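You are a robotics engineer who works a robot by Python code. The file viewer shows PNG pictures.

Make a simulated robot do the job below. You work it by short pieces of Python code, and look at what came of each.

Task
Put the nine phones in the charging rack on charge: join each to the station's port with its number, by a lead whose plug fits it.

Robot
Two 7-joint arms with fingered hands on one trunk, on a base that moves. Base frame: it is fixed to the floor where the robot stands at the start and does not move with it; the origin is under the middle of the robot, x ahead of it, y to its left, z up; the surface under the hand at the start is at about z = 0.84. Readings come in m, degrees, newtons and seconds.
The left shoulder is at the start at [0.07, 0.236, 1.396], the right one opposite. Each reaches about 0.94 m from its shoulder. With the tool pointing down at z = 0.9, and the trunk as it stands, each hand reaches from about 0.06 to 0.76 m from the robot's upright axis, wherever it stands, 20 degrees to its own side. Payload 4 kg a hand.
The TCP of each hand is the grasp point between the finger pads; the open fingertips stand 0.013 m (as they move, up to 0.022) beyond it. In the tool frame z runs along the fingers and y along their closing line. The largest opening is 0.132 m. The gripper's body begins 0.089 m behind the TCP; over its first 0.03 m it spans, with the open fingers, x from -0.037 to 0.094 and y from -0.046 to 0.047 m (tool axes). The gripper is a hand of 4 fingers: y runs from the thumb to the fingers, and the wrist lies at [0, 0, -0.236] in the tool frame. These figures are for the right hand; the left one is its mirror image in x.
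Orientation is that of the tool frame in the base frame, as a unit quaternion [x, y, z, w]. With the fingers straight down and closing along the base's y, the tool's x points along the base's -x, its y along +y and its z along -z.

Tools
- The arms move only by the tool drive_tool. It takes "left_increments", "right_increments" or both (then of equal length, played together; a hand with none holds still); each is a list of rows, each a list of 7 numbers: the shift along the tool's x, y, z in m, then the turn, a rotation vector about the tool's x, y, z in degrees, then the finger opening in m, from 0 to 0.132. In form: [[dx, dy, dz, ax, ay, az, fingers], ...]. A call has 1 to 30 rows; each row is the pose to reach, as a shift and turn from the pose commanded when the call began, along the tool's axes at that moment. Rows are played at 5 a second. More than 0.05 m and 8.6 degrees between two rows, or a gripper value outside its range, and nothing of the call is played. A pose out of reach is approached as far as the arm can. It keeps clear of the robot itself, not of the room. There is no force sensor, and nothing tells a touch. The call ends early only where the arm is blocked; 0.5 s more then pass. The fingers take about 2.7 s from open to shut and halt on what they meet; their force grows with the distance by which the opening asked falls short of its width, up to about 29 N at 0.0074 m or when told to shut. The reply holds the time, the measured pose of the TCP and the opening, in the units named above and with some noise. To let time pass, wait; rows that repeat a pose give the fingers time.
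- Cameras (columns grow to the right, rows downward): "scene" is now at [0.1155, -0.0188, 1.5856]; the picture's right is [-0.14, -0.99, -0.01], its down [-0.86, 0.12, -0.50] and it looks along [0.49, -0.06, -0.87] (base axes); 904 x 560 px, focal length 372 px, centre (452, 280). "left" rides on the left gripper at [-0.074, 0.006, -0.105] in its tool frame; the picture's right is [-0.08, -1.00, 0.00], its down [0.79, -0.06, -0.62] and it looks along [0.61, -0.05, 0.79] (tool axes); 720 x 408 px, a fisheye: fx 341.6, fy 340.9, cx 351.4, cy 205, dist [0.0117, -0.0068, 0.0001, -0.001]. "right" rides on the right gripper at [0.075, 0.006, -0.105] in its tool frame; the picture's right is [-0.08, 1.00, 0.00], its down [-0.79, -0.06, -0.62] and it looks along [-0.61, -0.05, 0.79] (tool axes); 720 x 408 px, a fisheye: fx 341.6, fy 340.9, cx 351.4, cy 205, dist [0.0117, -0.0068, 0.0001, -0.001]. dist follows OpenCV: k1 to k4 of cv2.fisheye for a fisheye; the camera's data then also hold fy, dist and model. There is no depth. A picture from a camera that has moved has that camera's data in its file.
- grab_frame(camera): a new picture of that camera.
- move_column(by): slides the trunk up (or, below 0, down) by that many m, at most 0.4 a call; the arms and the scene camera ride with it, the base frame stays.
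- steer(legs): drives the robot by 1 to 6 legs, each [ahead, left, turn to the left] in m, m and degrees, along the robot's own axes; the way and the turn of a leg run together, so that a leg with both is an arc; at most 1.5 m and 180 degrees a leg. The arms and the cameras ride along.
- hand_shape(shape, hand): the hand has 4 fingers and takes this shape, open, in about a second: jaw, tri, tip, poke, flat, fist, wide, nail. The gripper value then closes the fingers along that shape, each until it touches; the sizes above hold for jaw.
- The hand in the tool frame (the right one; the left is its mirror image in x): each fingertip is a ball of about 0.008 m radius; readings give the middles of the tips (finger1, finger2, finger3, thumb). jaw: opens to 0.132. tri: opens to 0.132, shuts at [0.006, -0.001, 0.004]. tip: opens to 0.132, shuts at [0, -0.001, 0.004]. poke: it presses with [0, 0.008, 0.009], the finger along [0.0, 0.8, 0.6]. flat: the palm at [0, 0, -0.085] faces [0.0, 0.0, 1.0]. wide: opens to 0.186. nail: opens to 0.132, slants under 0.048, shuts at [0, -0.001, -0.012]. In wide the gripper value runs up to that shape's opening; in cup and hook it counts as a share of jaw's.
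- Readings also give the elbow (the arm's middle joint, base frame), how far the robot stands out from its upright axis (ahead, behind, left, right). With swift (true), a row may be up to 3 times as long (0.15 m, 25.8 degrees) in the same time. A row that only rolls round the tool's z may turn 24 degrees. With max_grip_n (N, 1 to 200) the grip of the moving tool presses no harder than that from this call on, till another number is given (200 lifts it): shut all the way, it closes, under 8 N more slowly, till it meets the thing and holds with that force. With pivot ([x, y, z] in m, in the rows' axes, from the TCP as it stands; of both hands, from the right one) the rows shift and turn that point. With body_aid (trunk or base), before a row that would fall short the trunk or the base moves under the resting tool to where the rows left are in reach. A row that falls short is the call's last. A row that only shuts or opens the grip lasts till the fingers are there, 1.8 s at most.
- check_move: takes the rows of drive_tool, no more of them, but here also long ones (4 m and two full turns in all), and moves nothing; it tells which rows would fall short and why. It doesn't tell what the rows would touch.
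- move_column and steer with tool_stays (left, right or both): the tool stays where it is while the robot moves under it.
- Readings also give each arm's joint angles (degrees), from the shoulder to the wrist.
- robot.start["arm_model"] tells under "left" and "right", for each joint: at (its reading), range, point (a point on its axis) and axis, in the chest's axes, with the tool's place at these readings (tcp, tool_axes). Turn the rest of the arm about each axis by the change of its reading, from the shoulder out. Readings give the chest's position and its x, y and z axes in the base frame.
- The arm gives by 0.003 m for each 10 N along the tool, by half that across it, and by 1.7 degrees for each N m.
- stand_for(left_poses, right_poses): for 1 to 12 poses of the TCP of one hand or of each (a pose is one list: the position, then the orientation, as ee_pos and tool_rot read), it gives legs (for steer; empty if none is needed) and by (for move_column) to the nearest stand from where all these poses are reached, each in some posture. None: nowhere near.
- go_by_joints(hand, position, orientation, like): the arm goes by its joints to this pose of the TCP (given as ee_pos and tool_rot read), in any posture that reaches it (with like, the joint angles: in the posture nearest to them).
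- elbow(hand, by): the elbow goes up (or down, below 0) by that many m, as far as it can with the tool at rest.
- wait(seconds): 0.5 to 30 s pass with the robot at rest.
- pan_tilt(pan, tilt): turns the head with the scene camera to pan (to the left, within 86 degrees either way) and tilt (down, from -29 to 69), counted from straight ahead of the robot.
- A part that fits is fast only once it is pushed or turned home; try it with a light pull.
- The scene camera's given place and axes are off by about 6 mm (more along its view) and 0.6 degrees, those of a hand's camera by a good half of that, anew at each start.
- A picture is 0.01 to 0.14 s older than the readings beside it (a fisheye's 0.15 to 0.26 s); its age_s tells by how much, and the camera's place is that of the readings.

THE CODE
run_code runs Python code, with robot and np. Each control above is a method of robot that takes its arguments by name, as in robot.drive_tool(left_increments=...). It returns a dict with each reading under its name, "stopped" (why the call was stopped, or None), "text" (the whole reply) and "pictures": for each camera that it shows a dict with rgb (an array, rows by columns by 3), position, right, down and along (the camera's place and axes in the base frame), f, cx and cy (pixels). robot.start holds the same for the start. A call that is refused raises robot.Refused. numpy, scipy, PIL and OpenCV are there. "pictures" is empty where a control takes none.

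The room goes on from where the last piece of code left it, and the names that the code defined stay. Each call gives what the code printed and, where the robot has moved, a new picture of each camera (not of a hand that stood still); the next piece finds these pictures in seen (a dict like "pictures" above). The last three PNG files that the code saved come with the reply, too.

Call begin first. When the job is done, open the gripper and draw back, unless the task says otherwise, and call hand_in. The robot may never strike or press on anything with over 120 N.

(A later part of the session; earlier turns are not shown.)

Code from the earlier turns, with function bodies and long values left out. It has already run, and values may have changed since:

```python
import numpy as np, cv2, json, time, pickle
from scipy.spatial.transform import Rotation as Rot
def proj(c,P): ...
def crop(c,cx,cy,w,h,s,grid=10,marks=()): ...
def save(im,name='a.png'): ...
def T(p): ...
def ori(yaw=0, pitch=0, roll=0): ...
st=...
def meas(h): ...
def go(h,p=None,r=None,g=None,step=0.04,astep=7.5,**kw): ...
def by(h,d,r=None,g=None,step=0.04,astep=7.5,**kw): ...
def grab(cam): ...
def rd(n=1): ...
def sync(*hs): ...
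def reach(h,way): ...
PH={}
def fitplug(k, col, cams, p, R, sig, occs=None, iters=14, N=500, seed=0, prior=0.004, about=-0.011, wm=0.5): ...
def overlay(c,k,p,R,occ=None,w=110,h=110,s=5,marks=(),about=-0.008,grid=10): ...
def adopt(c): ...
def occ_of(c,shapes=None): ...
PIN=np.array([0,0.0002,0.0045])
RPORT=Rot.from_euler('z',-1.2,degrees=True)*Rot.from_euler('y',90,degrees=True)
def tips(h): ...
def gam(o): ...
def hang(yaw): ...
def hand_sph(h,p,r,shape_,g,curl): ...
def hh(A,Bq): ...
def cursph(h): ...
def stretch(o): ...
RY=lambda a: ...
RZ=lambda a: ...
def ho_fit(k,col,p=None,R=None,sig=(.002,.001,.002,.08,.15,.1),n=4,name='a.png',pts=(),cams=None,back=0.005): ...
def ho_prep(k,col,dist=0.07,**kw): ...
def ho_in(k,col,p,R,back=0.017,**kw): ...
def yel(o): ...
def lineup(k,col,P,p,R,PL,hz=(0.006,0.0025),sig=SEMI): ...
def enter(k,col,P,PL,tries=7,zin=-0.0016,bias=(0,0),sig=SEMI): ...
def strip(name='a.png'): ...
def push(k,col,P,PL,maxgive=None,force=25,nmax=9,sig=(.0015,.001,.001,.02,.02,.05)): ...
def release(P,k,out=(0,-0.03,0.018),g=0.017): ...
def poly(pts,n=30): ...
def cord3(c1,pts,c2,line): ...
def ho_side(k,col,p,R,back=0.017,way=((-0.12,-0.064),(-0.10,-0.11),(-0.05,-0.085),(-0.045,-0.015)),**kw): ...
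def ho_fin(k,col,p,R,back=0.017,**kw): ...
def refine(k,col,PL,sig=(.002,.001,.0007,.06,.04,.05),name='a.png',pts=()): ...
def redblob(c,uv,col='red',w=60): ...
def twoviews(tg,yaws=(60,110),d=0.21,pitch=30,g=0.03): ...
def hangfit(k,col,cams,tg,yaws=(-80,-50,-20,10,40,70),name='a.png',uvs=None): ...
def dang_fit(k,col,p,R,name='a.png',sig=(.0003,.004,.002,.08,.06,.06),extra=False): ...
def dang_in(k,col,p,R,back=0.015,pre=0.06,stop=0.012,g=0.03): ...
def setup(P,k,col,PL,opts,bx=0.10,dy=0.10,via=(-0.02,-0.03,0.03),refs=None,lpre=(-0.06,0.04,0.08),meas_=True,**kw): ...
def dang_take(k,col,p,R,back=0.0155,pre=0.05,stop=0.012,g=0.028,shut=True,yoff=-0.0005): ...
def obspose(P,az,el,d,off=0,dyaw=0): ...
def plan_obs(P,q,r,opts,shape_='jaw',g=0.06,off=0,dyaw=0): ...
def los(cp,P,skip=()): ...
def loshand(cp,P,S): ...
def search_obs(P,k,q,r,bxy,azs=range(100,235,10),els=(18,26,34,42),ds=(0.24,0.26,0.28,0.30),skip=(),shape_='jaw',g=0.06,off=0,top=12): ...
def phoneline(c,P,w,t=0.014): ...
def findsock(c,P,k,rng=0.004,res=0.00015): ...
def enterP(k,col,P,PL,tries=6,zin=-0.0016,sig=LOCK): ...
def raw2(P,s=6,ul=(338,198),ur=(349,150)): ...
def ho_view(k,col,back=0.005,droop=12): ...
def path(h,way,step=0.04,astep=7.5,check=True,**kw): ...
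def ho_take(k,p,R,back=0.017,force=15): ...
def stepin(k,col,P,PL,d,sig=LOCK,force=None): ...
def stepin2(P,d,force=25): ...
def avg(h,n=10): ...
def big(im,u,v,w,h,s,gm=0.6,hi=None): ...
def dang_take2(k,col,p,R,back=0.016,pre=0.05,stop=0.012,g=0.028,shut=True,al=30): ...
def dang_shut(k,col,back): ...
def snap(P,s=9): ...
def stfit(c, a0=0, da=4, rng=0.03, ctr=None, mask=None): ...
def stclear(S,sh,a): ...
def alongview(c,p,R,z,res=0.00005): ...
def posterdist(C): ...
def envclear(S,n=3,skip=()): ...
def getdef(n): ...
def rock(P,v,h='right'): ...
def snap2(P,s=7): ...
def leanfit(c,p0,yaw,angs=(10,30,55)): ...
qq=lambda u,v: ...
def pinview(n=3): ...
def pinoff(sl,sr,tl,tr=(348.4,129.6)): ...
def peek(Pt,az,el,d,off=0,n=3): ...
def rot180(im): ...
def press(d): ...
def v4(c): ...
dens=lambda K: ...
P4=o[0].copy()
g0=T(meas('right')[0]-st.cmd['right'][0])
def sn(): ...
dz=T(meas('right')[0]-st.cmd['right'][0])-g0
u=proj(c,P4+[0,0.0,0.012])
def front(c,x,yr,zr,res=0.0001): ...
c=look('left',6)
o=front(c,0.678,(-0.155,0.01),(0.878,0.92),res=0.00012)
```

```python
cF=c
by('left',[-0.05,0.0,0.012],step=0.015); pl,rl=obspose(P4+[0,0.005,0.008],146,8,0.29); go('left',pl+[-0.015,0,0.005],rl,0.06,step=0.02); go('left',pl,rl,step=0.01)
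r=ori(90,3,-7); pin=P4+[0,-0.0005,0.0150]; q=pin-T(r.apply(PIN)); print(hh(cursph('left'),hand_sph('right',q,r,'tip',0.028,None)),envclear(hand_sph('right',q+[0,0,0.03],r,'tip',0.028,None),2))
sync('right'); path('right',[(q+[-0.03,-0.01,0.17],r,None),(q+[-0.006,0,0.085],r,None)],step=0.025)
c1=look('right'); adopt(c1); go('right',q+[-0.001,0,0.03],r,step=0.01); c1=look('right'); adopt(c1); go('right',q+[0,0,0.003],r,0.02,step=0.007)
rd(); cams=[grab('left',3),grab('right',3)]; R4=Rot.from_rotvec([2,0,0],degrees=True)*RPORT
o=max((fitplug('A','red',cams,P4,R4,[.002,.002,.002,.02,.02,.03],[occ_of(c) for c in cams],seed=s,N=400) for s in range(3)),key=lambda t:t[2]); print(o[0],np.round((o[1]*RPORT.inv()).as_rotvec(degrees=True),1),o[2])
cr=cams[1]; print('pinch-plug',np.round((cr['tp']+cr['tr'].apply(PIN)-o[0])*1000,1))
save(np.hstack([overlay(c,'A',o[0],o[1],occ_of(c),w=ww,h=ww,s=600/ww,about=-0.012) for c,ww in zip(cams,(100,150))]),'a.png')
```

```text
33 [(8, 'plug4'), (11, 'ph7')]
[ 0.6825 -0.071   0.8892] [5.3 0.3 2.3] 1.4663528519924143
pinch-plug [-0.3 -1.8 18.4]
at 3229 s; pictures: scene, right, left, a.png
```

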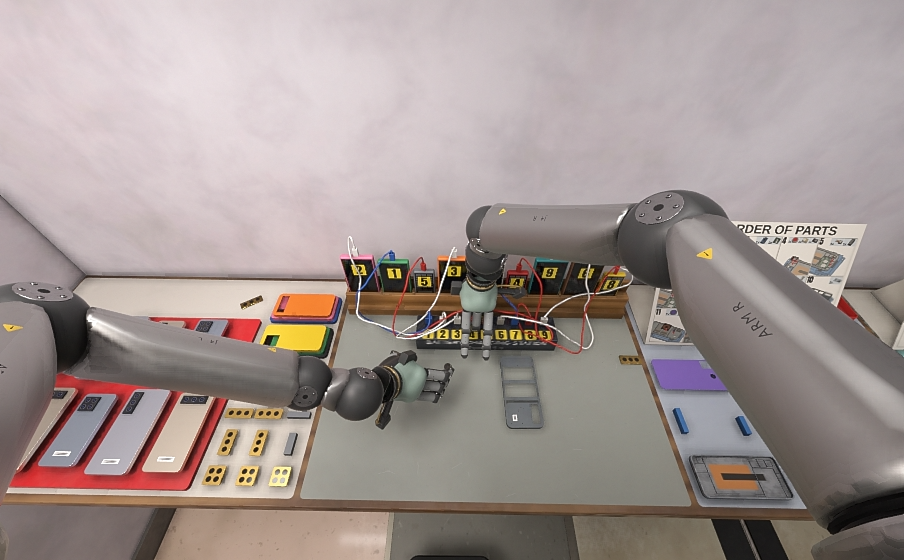

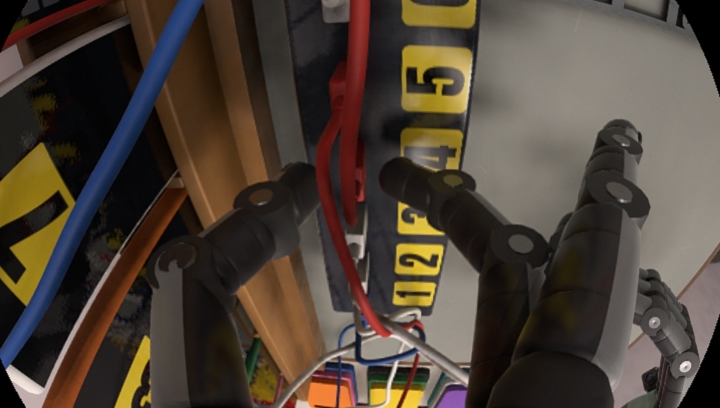

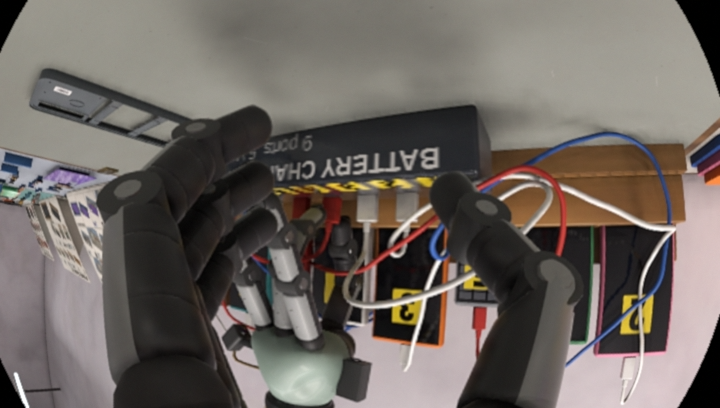

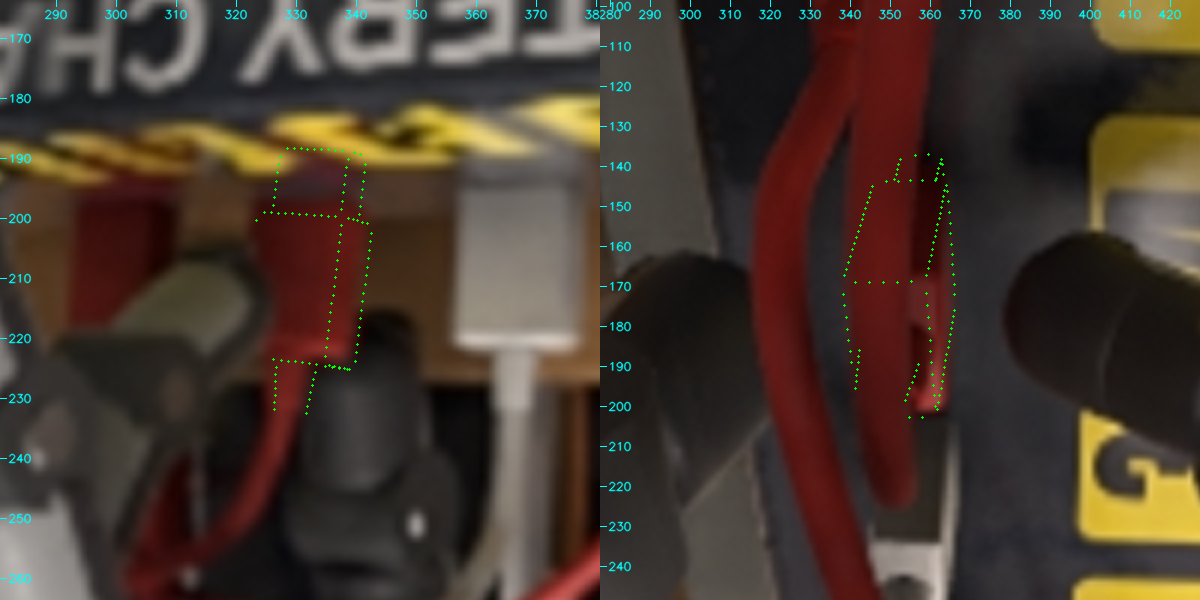

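```python
by('right',[0,0.0006,-0.0045],step=0.003); go('right',g=0.0,max_grip_n=28); rd(); print(tips('right'))
g0=T(meas('right')[0]-st.cmd['right'][0]); st.ims=[]
def edge(prof,a,b):
    p_=prof[a:b]; g=np.abs(np.diff(p_)); g=np.maximum(g-0.3*g.max(),0); return a+0.5+(g*np.arange(len(g))).sum()/g.sum()
def sn():
    rd(); cl=grab('left',6); st.cl=cl; dz=T(meas('right')[0]-st.cmd['right'][0])-g0; im=cl['rgb'].astype(float)
    red=(im[...,0]-im[...,1])[:,335:339].mean(1); wh=im[:,360:364].mean((1,2))
    e4,e3=edge(red,218,229),edge(wh,218,227); b4,b3=edge(red,191,202),edge(wh,189,199)
    st.ims.append(rot180(stretch(crop(cl,347,208,44,44,8,0)))); print('give',np.round(dz*1000,1),'z',round(T(meas('right')[0])[2]*1000,1),'top4-top3 %.2f'%(e4-e3),'bot4-bot3 %.2f'%(b4-b3)); return dz
sn()
for d in ([0,0.0007,-0.002],[0,0,-0.002],[0,0,-0.0015],[0,0,-0.0012]):
    by('right',d,max_grip_n=28); dz=sn()
    if dz[2]>0.007: break
strip('a.png')
```

```text
(0.0037, [[24, 85, 1], [0, 9, 5], [-23, 80, 4], [0, -10, 2]])
give [ 0.  -0.1  0. ] z 906.9 top4-top3 1.92 bot4-bot3 5.15
give [-0.4 -0.8  1.7] z 906.6 top4-top3 2.04 bot4-bot3 6.05
give [ 0.1 -0.6  3.2] z 906.1 top4-top3 1.90 bot4-bot3 4.78
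give [0.6 0.5 4.4] z 905.8 top4-top3 1.60 bot4-bot3 5.37
give [0.8 1.  5.2] z 905.4 top4-top3 1.36 bot4-bot3 5.47
at 3236 s; pictures: scene, right, a.png
```

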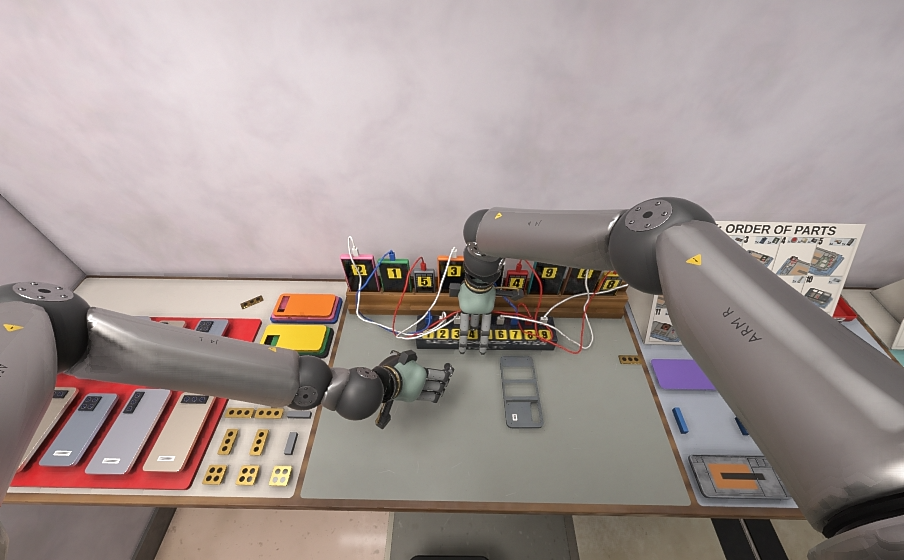

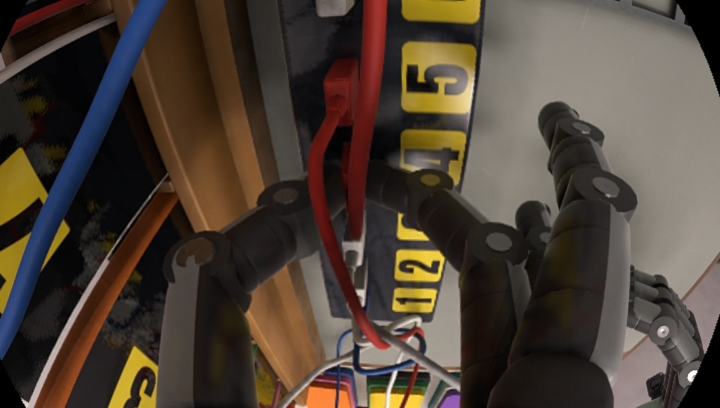

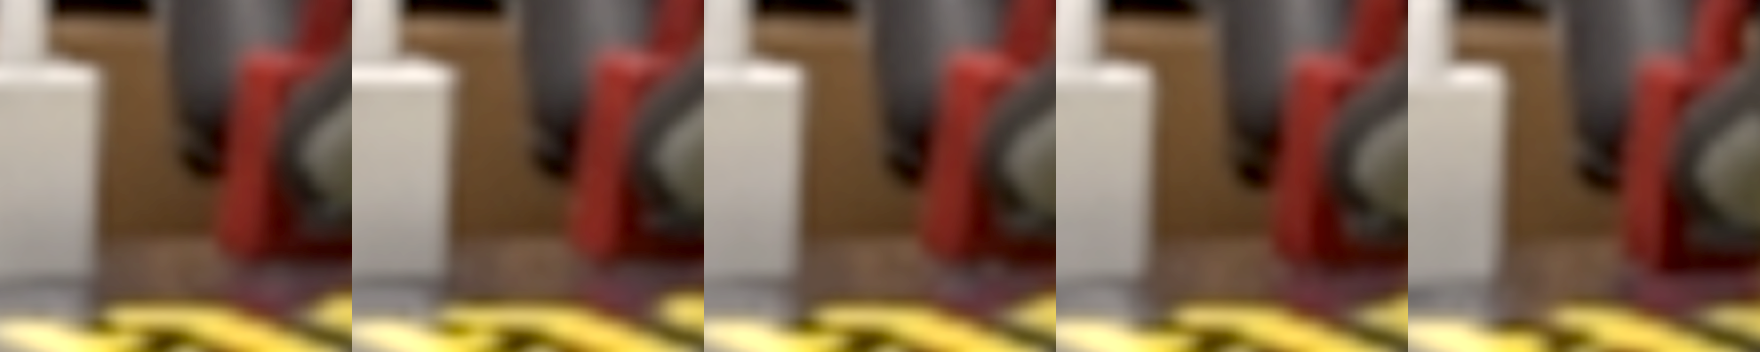

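```python
st.ims=st.ims[-1:]
for d in ([0,0,-0.0012],[0,0,-0.0012],[0,0,-0.001]):
    by('right',d,max_grip_n=28); dz=sn()
    if dz[2]>0.0072: break
by('right',[0,0,max(dz[2]-0.0015,0)],step=0.003); sn()
strip('a.png')
```

```text
give [-0.5  0.2  5.8] z 904.8 top4-top3 0.74 bot4-bot3 5.24
give [-0.2  0.3  6.9] z 904.7 top4-top3 0.40 bot4-bot3 4.17
give [0.4 0.6 6.5] z 903.3 top4-top3 0.21 bot4-bot3 5.00
give [0.1 0.2 2. ] z 903.8 top4-top3 0.48 bot4-bot3 4.65
at 3239 s; pictures: scene, a.png
```

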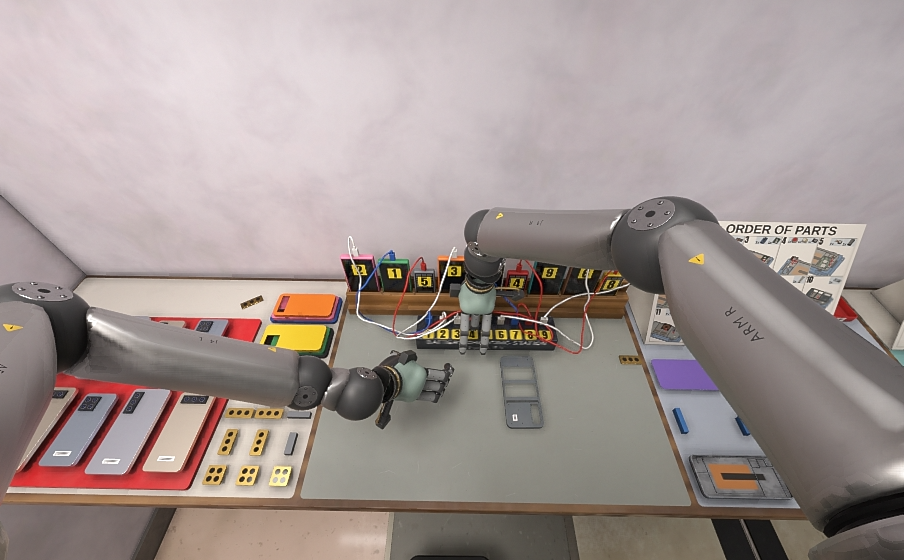

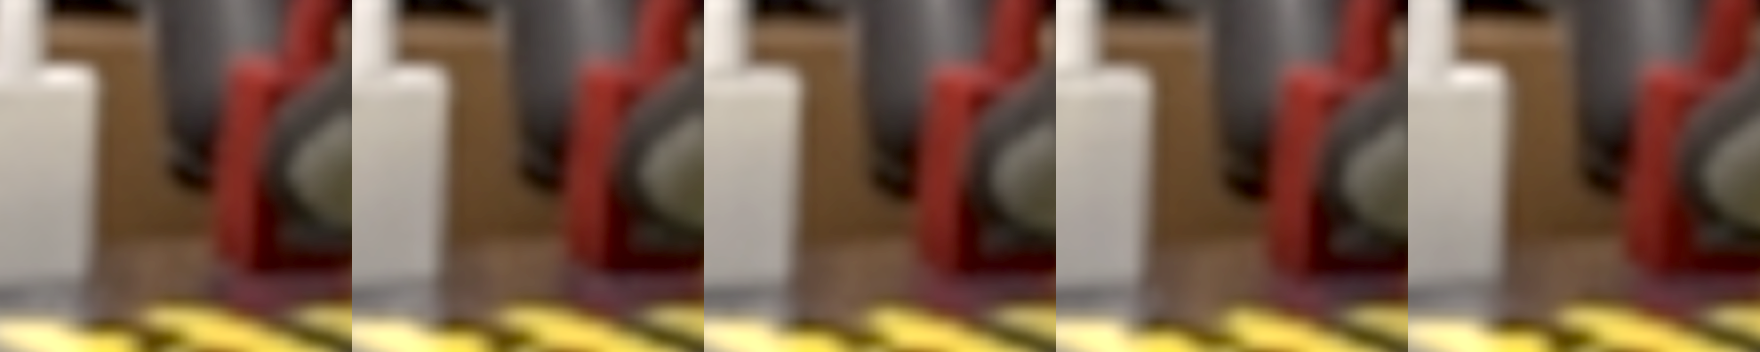

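```python
by('right',[0,0,0.001],step=0.003); go('right',g=0.02); by('right',[0,0,0.024],step=0.007); go('right',g=0.028); sn()
by('right',[-0.003,0,0.06],step=0.012); c1=look('right'); by('right',[-0.03,-0.01,0.07],step=0.02); go('right',(0.52,-0.30,1.17),step=0.03)
by('left',[-0.02,-0.06,0.01],step=0.02); go('left',g=0.09)
c=peek(P4+[0,-0.004,0.010],176,7,0.22,n=6); cF=c
save(front(c,0.678,(-0.155,0.01),(0.878,0.92),res=0.00012),'a.png'); save(c1['rgb'],'b.png')
```

```text
give [ 0.9 -1.5  0.7] z 927.5 top4-top3 1.24 bot4-bot3 5.29
tcp [ 0.591 -0.064  0.902] [(31, 'table'), (33, 'station')] maxX 0.616 minz 0.873
at 3255 s; pictures: scene, right, left, a.png, b.png
```

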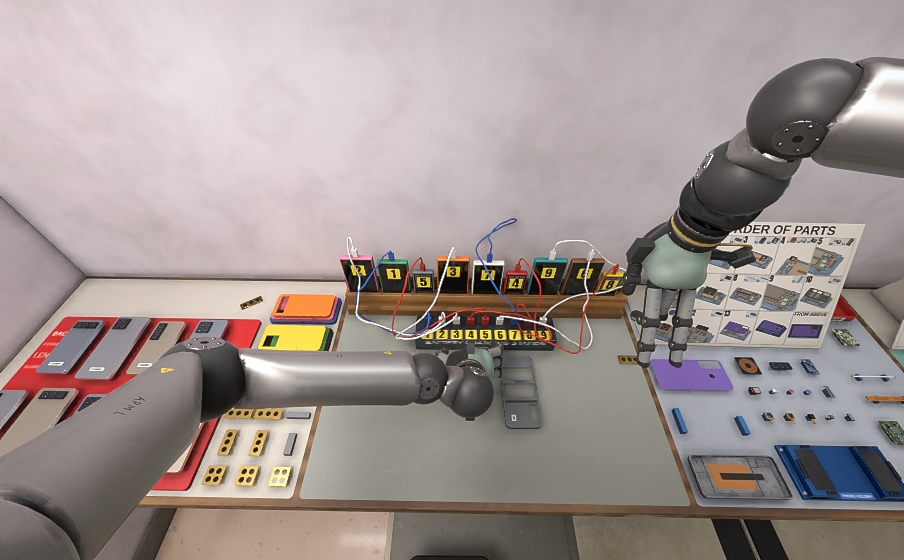

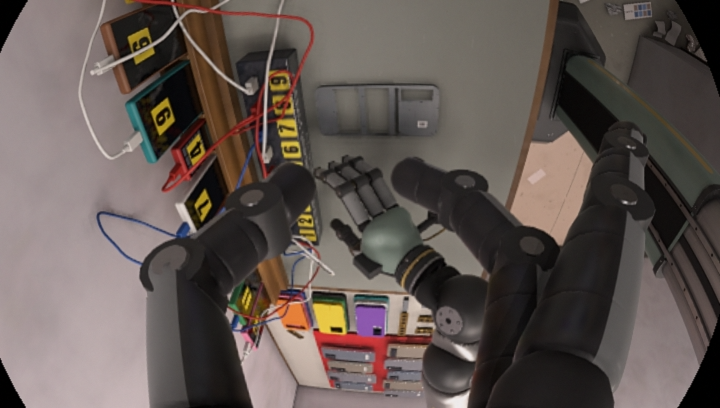

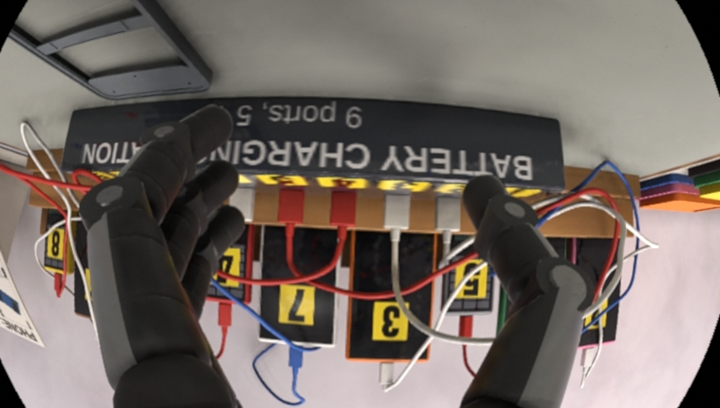

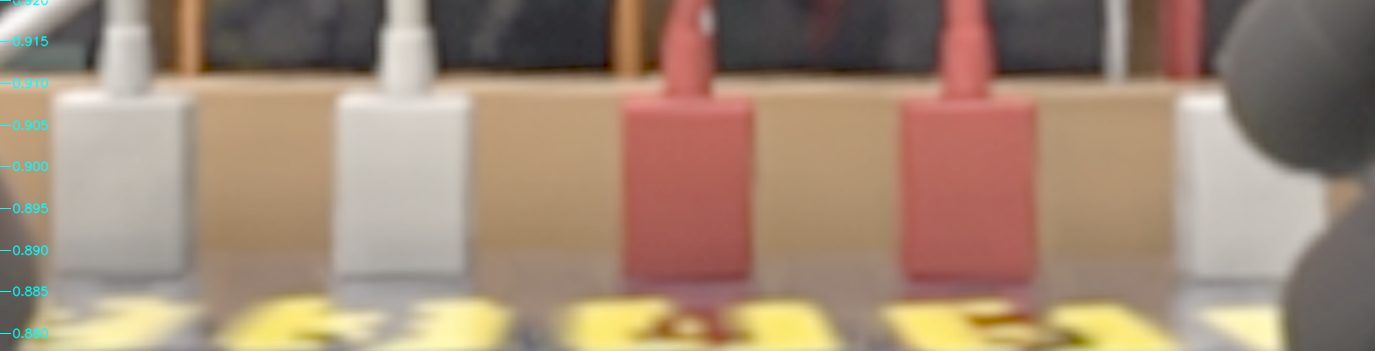

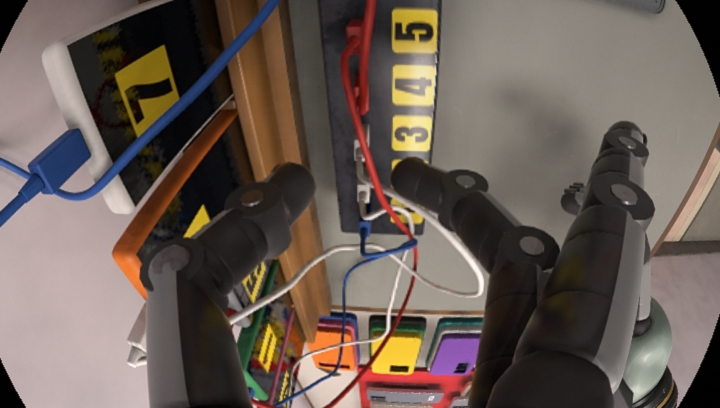

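```python
by('left',[-0.045,0,0.012],step=0.015)
c=peek(np.array([0.678,-0.205,0.897]),172,8,0.262,n=6); a=front(c,(0.681,0.03),(-0.275,-0.11),(0.878,0.92),res=0.00012)
by('left',[-0.015,0,0.004],step=0.015)
c=peek(np.array([0.684,0.02,0.897]),186,6,0.275,n=6); b=front(c,(0.681,0.03),(-0.085,0.08),(0.878,0.92),res=0.00012)
save(np.vstack([a,b[:,:a.shape[1]]]),'a.png')
```

```text
tcp [ 0.547 -0.181  0.909] [(39, 'table'), (75, 'station')] maxX 0.57 minz 0.881
tcp [0.538 0.011 0.906] [(35, 'table'), (75, 'station')] maxX 0.571 minz 0.877
Traceback (most recent call last):
  File "code526", line 5, in <module>
    save(np.vstack([a,b[:,:a.shape[1]]]),'a.png')
         ~~~~~~~~~^^^^^^^^^^^^^^^^^^^^^^
ValueError: all the input array dimensions except for the concatenation axis must match exactly, but along dimension 1, the array at index 0 has size 1376 and the array at index 1 has size 1375
at 3261 s; pictures: scene, left
```

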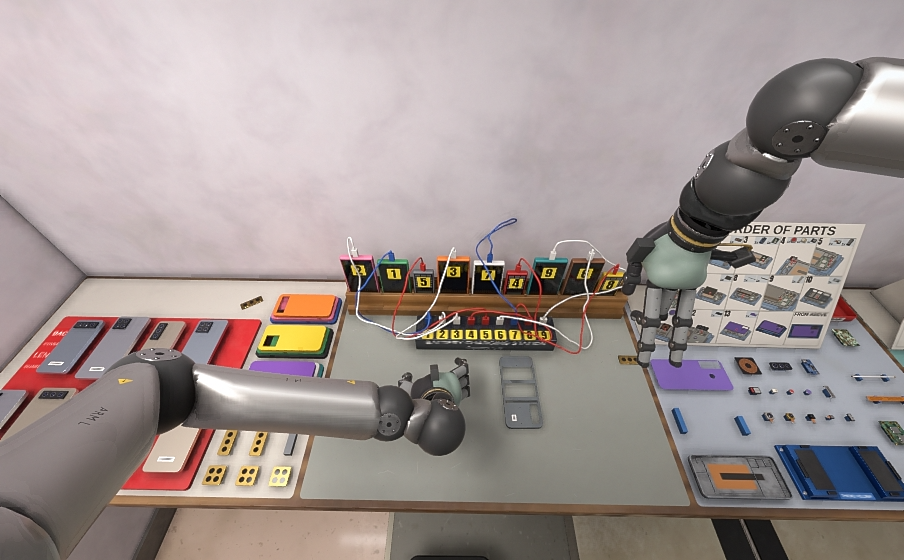

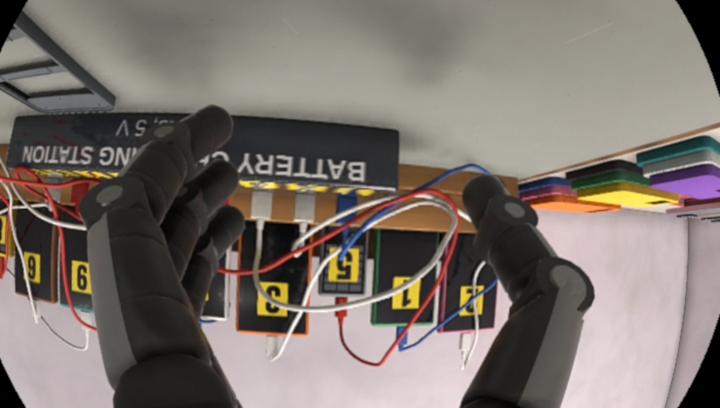

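```python
save(np.vstack([a[:350,:1370],b[:350,:1370]]),'a.png')
```

```text
at 3261 s; pictures: a.png
```

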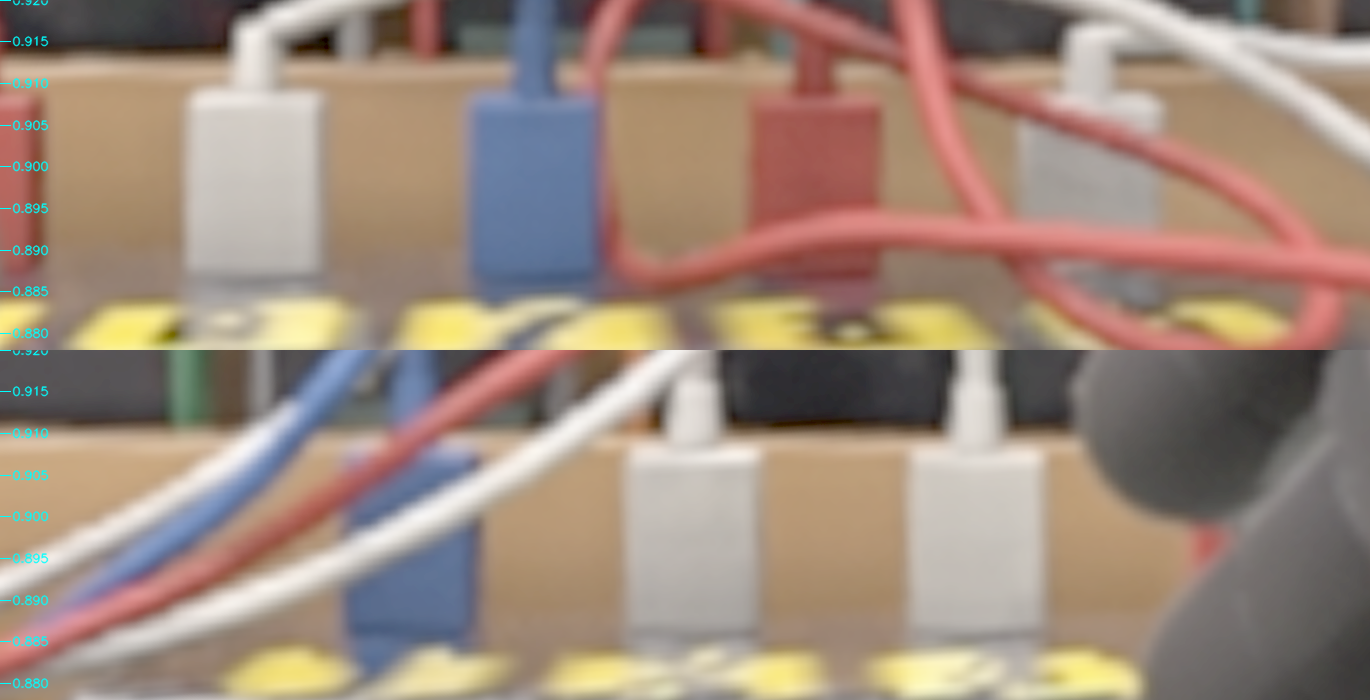

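```python
print(PH)
PH[8]=np.array([0.7592,-0.4074,0.9803])
by('left',[-0.05,0,0.03],step=0.02); go('left',(0.50,-0.02,1.05),ori(175,-48),step=0.03)
go('right',(0.42,-0.50,1.18),ori(85,15))
def phview(c,n,w=0.036):
    p_=PH[n]; return front(c,p_[0]-0.0035,(p_[1]-w/2,p_[1]+w/2),(p_[2]-0.012,p_[2]+0.034),res=0.0001)[:455,:355]
PV={}
for n,az in ((4,175),(7,178),(9,172)):
    c=peek(PH[n]+[0,0,0.002],az,2,0.27,n=6); PV[n]=phview(c,n)
save(np.hstack([PV[n] for n in (7,4,9)]),'a.png')
```

```text
{2: array([0.7721, 0.193 , 1.0234]), 1: array([0.7692, 0.1096, 1.0123]), 5: array([0.7686, 0.0388, 0.9799]), 3: array([ 0.7667, -0.0319,  1.027 ]), 7: array([ 0.7646, -0.1129,  1.016 ]), 4: array([ 0.7639, -0.1826,  0.9776]), 9: array([ 0.7627, -0.2537,  1.0271]), 6: array([ 0.7607, -0.3379,  1.0263]), 8: array([ 0.7597, -0.4082,  0.9867])}
Traceback (most recent call last):
  File "code528", line 4, in <module>
    go('right',(0.42,-0.50,1.18),ori(85,15))
    ~~^^^^^^^^^^^^^^^^^^^^^^^^^^^^^^^^^^^^^^
RuntimeError: right hand would fall short: row 1 (row 1: joint 3, 5 at its end (1 is at the shoulder); short by 0.054 m and 4.0 degrees; another posture of the arm reaches the last pose; with body_aid the robot looks for a place from which the rows are in reach)
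right fingertips at the last pose, as now bent (base frame): [[0.154, -0.588, 1.186], [0.237, -0.593, 1.177], [0.17, -0.547, 1.199], [0.28, -0.61, 1.178]]
at 3263 s; pictures: scene, left
```

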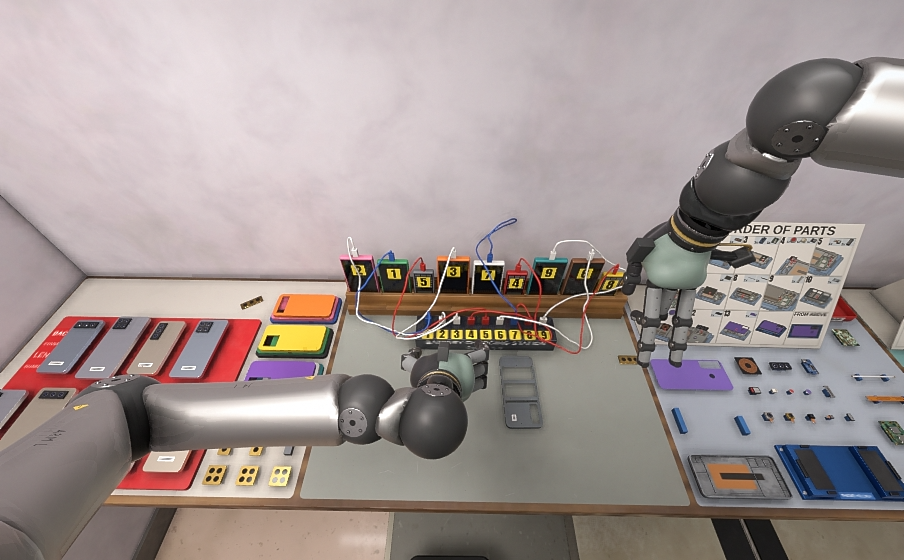

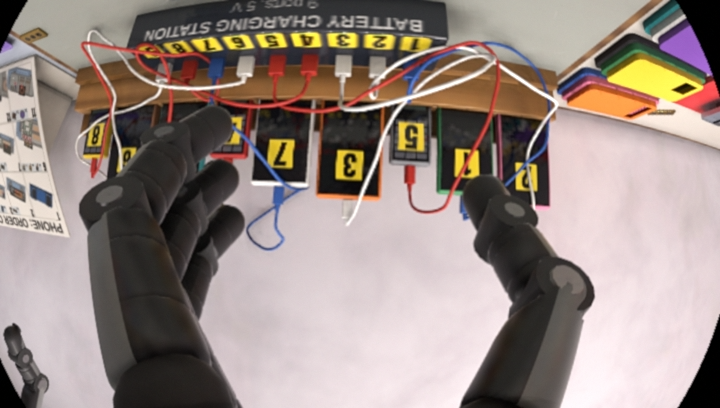

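```python
sync('right')
for pp,rr in (((0.45,-0.56,1.18),ori(60,10)),((0.45,-0.58,1.18),ori(40,20)),((0.48,-0.56,1.2),ori(70,30))):
    if reach('right',[(pp,rr)]): go('right',pp,rr); print(pp); break
def phview(c,n,w=0.036):
    p_=PH[n]; return front(c,p_[0]-0.0035,(p_[1]-w/2,p_[1]+w/2),(p_[2]-0.012,p_[2]+0.034),res=0.0001)[:455,:355]
PV={}; PC={}
for n,az in ((7,178),(4,175),(9,168)):
    c=peek(PH[n]+[0,0,0.002],az,2,0.27,n=6); PV[n]=phview(c,n); PC[n]=c
save(np.hstack([PV[n] for n in (7,4,9)]),'a.png')
```

```text
tcp [ 0.623 -0.102  1.017] [(93, 'plug6'), (96, 'plug3')] maxX 0.649 minz 0.987
tcp [ 0.623 -0.164  0.978] [(63, 'plug5'), (65, 'plug6')] maxX 0.647 minz 0.948
tcp [ 0.625 -0.218  1.028] [(100, 'plug7'), (101, 'plug9')] maxX 0.649 minz 0.998
at 3269 s; pictures: scene, left, a.png
```

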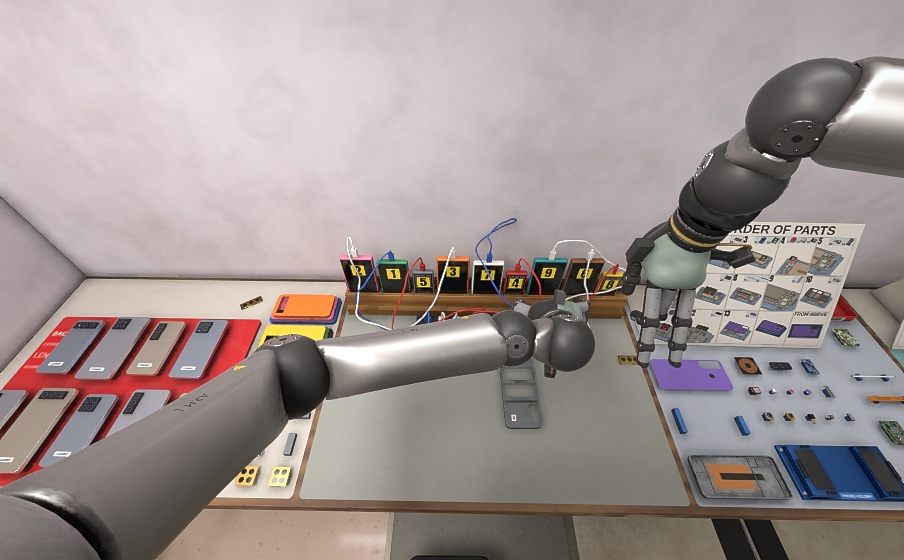

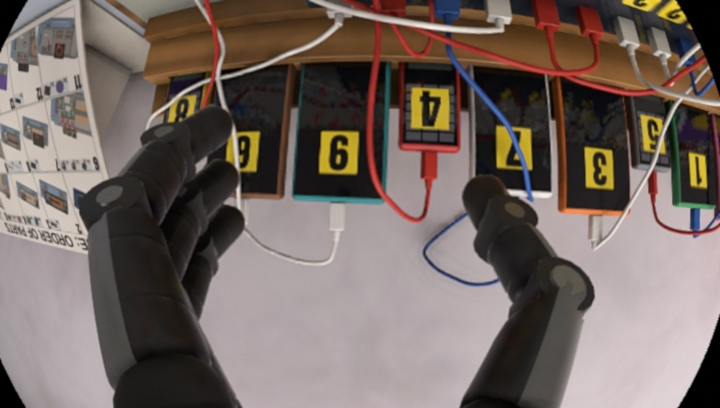

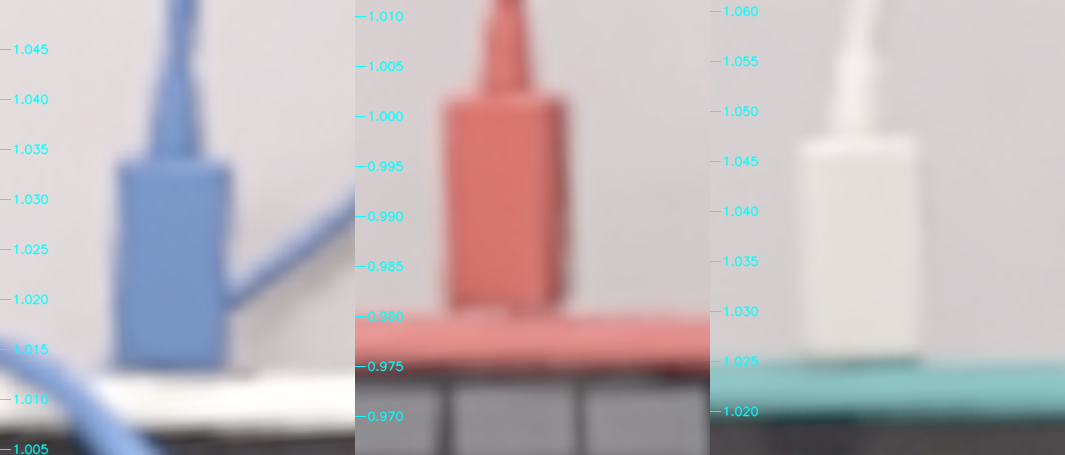

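```python
by('left',[-0.03,0.03,0.015],step=0.02)
for n,az,el,d in ((3,186,2,0.27),(5,180,5,0.32),(1,176,2,0.29),(2,168,2,0.29)):
    pl,rl=obspose(PH[n]+[0,0,0.002],az,el,d)
    if not reach('left',[(pl,rl)]): print(n,'no reach'); continue
    if n==5: by('left',[-0.05,0,0])
    if n==1: by('left',[0,0.03,0.03])
    c=peek(PH[n]+[0,0,0.002],az,el,d,n=6); PV[n]=phview(c,n); PC[n]=c
save(np.hstack([PV[n] for n in (2,1,5,3) if n in PV]),'a.png')
```

```text
tcp [ 0.625 -0.041  1.028] [(97, 'plug4'), (98, 'plug5')] maxX 0.657 minz 0.998
tcp [0.577 0.045 0.992] [(104, 'station'), (113, 'plug2')] maxX 0.605 minz 0.963
tcp [0.608 0.127 1.014] [(109, 'station'), (117, 'plug1')] maxX 0.633 minz 0.984
tcp [0.615 0.233 1.025] [(133, 'ph2'), (135, 'plug_ph2')] maxX 0.639 minz 0.995
at 3280 s; pictures: scene, left, a.png
```

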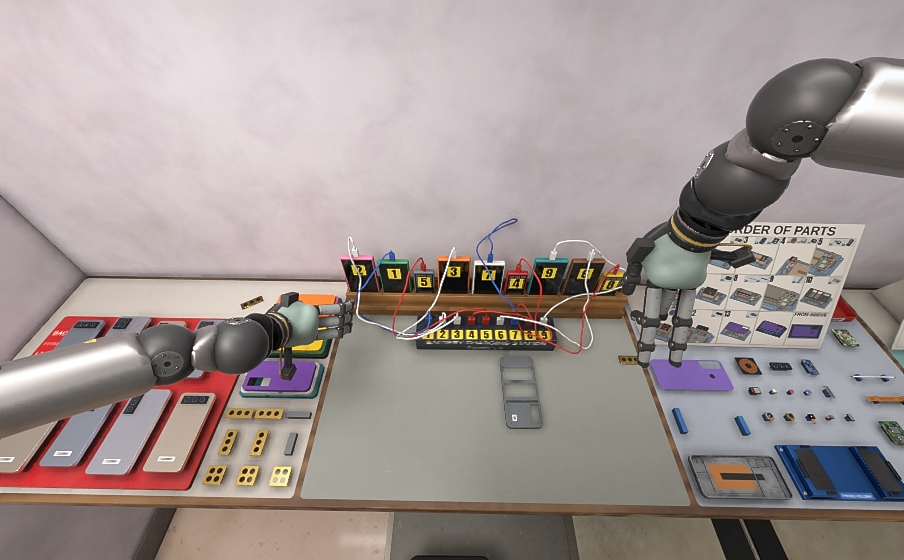

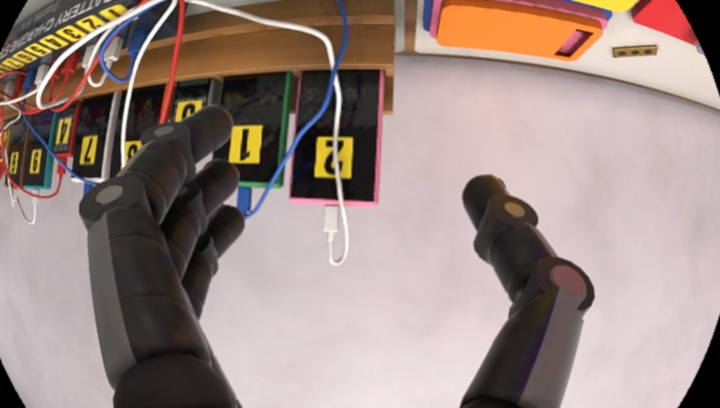

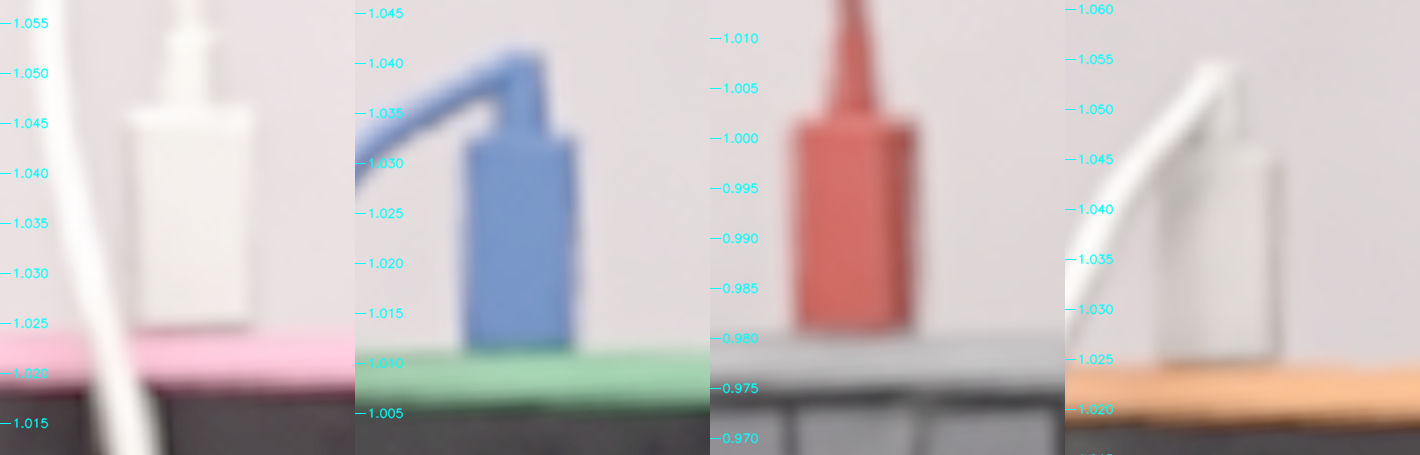

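```python
go('left',g=0.13)
def peek2(n,az,el,d,nn=8):
    pl,rl=obspose(PH[n]+[0,0,0.002],az,el,d); SL=hand_sph('left',pl,rl,'jaw',0.13,1); print(n,envclear(SL,2),'maxX',round((SL[0][:,0]+SL[1]).max(),3),'right hand',hh(SL,cursph('right')))
    sync('left'); go('left',pl,rl,step=0.015); c=look('left',nn); PC[n]=c; u=proj(c,PH[n]+[0,0,0.008]); return rot180(stretch(crop(c,u[0],u[1],56,72,8,0)))
ims=[peek2(2,162,1,0.19),peek2(2,162,10,0.19)]
save(np.hstack(ims),'a.png')
```

```text
2 [(48, 'ph1'), (49, 'ph2')] maxX 0.753 right hand 433
2 [(49, 'ph1'), (49, 'ph2')] maxX 0.752 right hand 430
at 3285 s; pictures: scene, left, a.png
```

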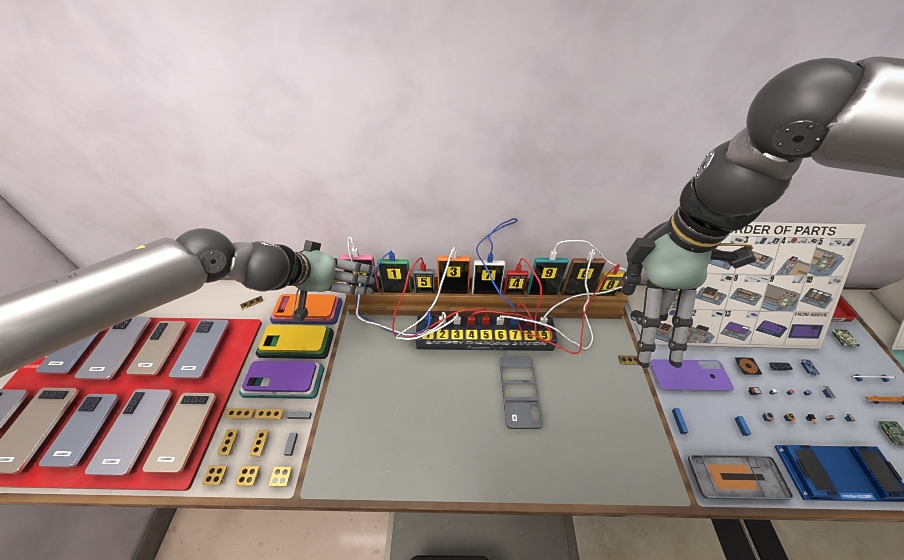

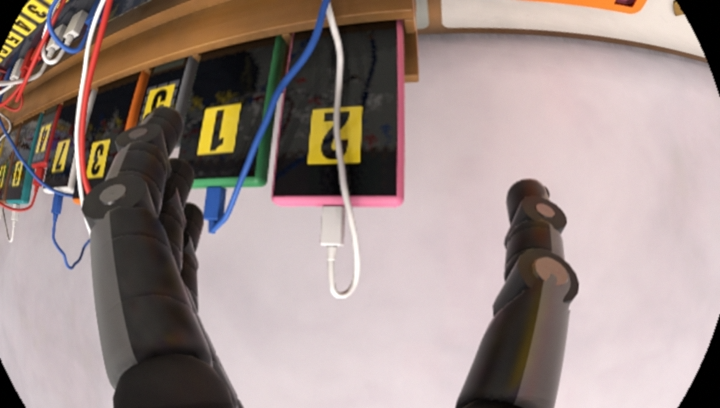

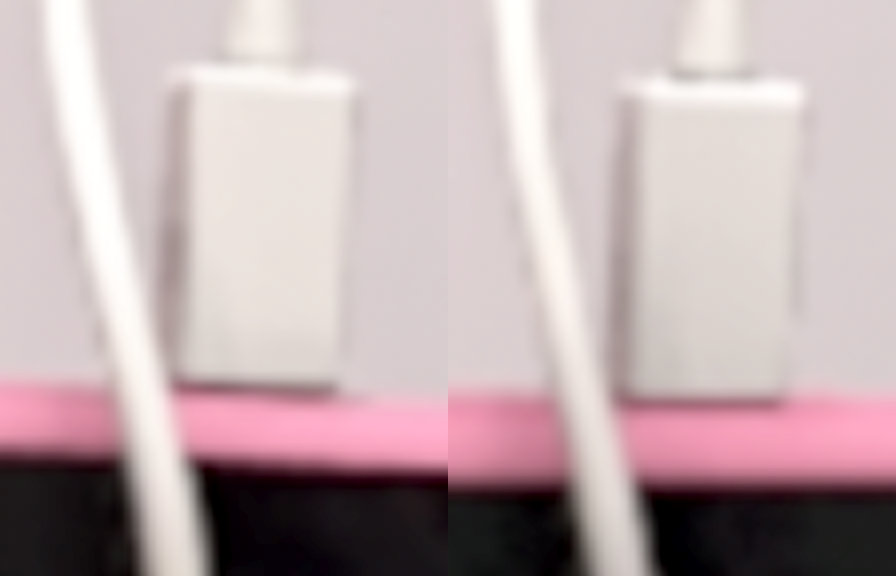

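```python
by('left',[-0.07,0.02,0.02],step=0.02); go('left',(0.52,0.15,1.12),ori(160,-35),0.06)
cams=[PC[4],PC[9],PC[7]]
o=max((fitplug('P','red',cams,PH[4]+[0,0,0.003],hang(-25),[.002,.002,.003,.10,.03,.03],seed=s,N=400) for s in range(3)),key=lambda t:t[2]); print(o[0],np.round((o[1]*hang(0).inv()).as_rotvec(degrees=True),1),o[2])
save(np.hstack([overlay(c,'P',o[0],o[1],None,w=50,h=70,s=8,about=-0.012) for c in cams]),'a.png')
save(np.vstack([PC[4]['rgb'],PC[7]['rgb']]),'b.png')
print(np.round(st.cords[4][::6],3))
```

```text
[ 0.7614 -0.1797  0.9811] [ 0.3 -1.2 -9. ] 4.736398534593071
[[ 0.654 -0.125  0.974]
 [ 0.66  -0.167  0.949]
 [ 0.678 -0.208  0.902]
 [ 0.652 -0.23   0.903]
 [ 0.625 -0.242  0.903]
 [ 0.615 -0.23   0.888]
 [ 0.611 -0.206  0.915]
 [ 0.628 -0.199  0.934]
 [ 0.651 -0.202  0.964]
 [ 0.676 -0.207  1.005]
 [ 0.713 -0.204  1.024]
 [ 0.752 -0.194  1.025]]
at 3288 s; pictures: scene, left, a.png, b.png
```

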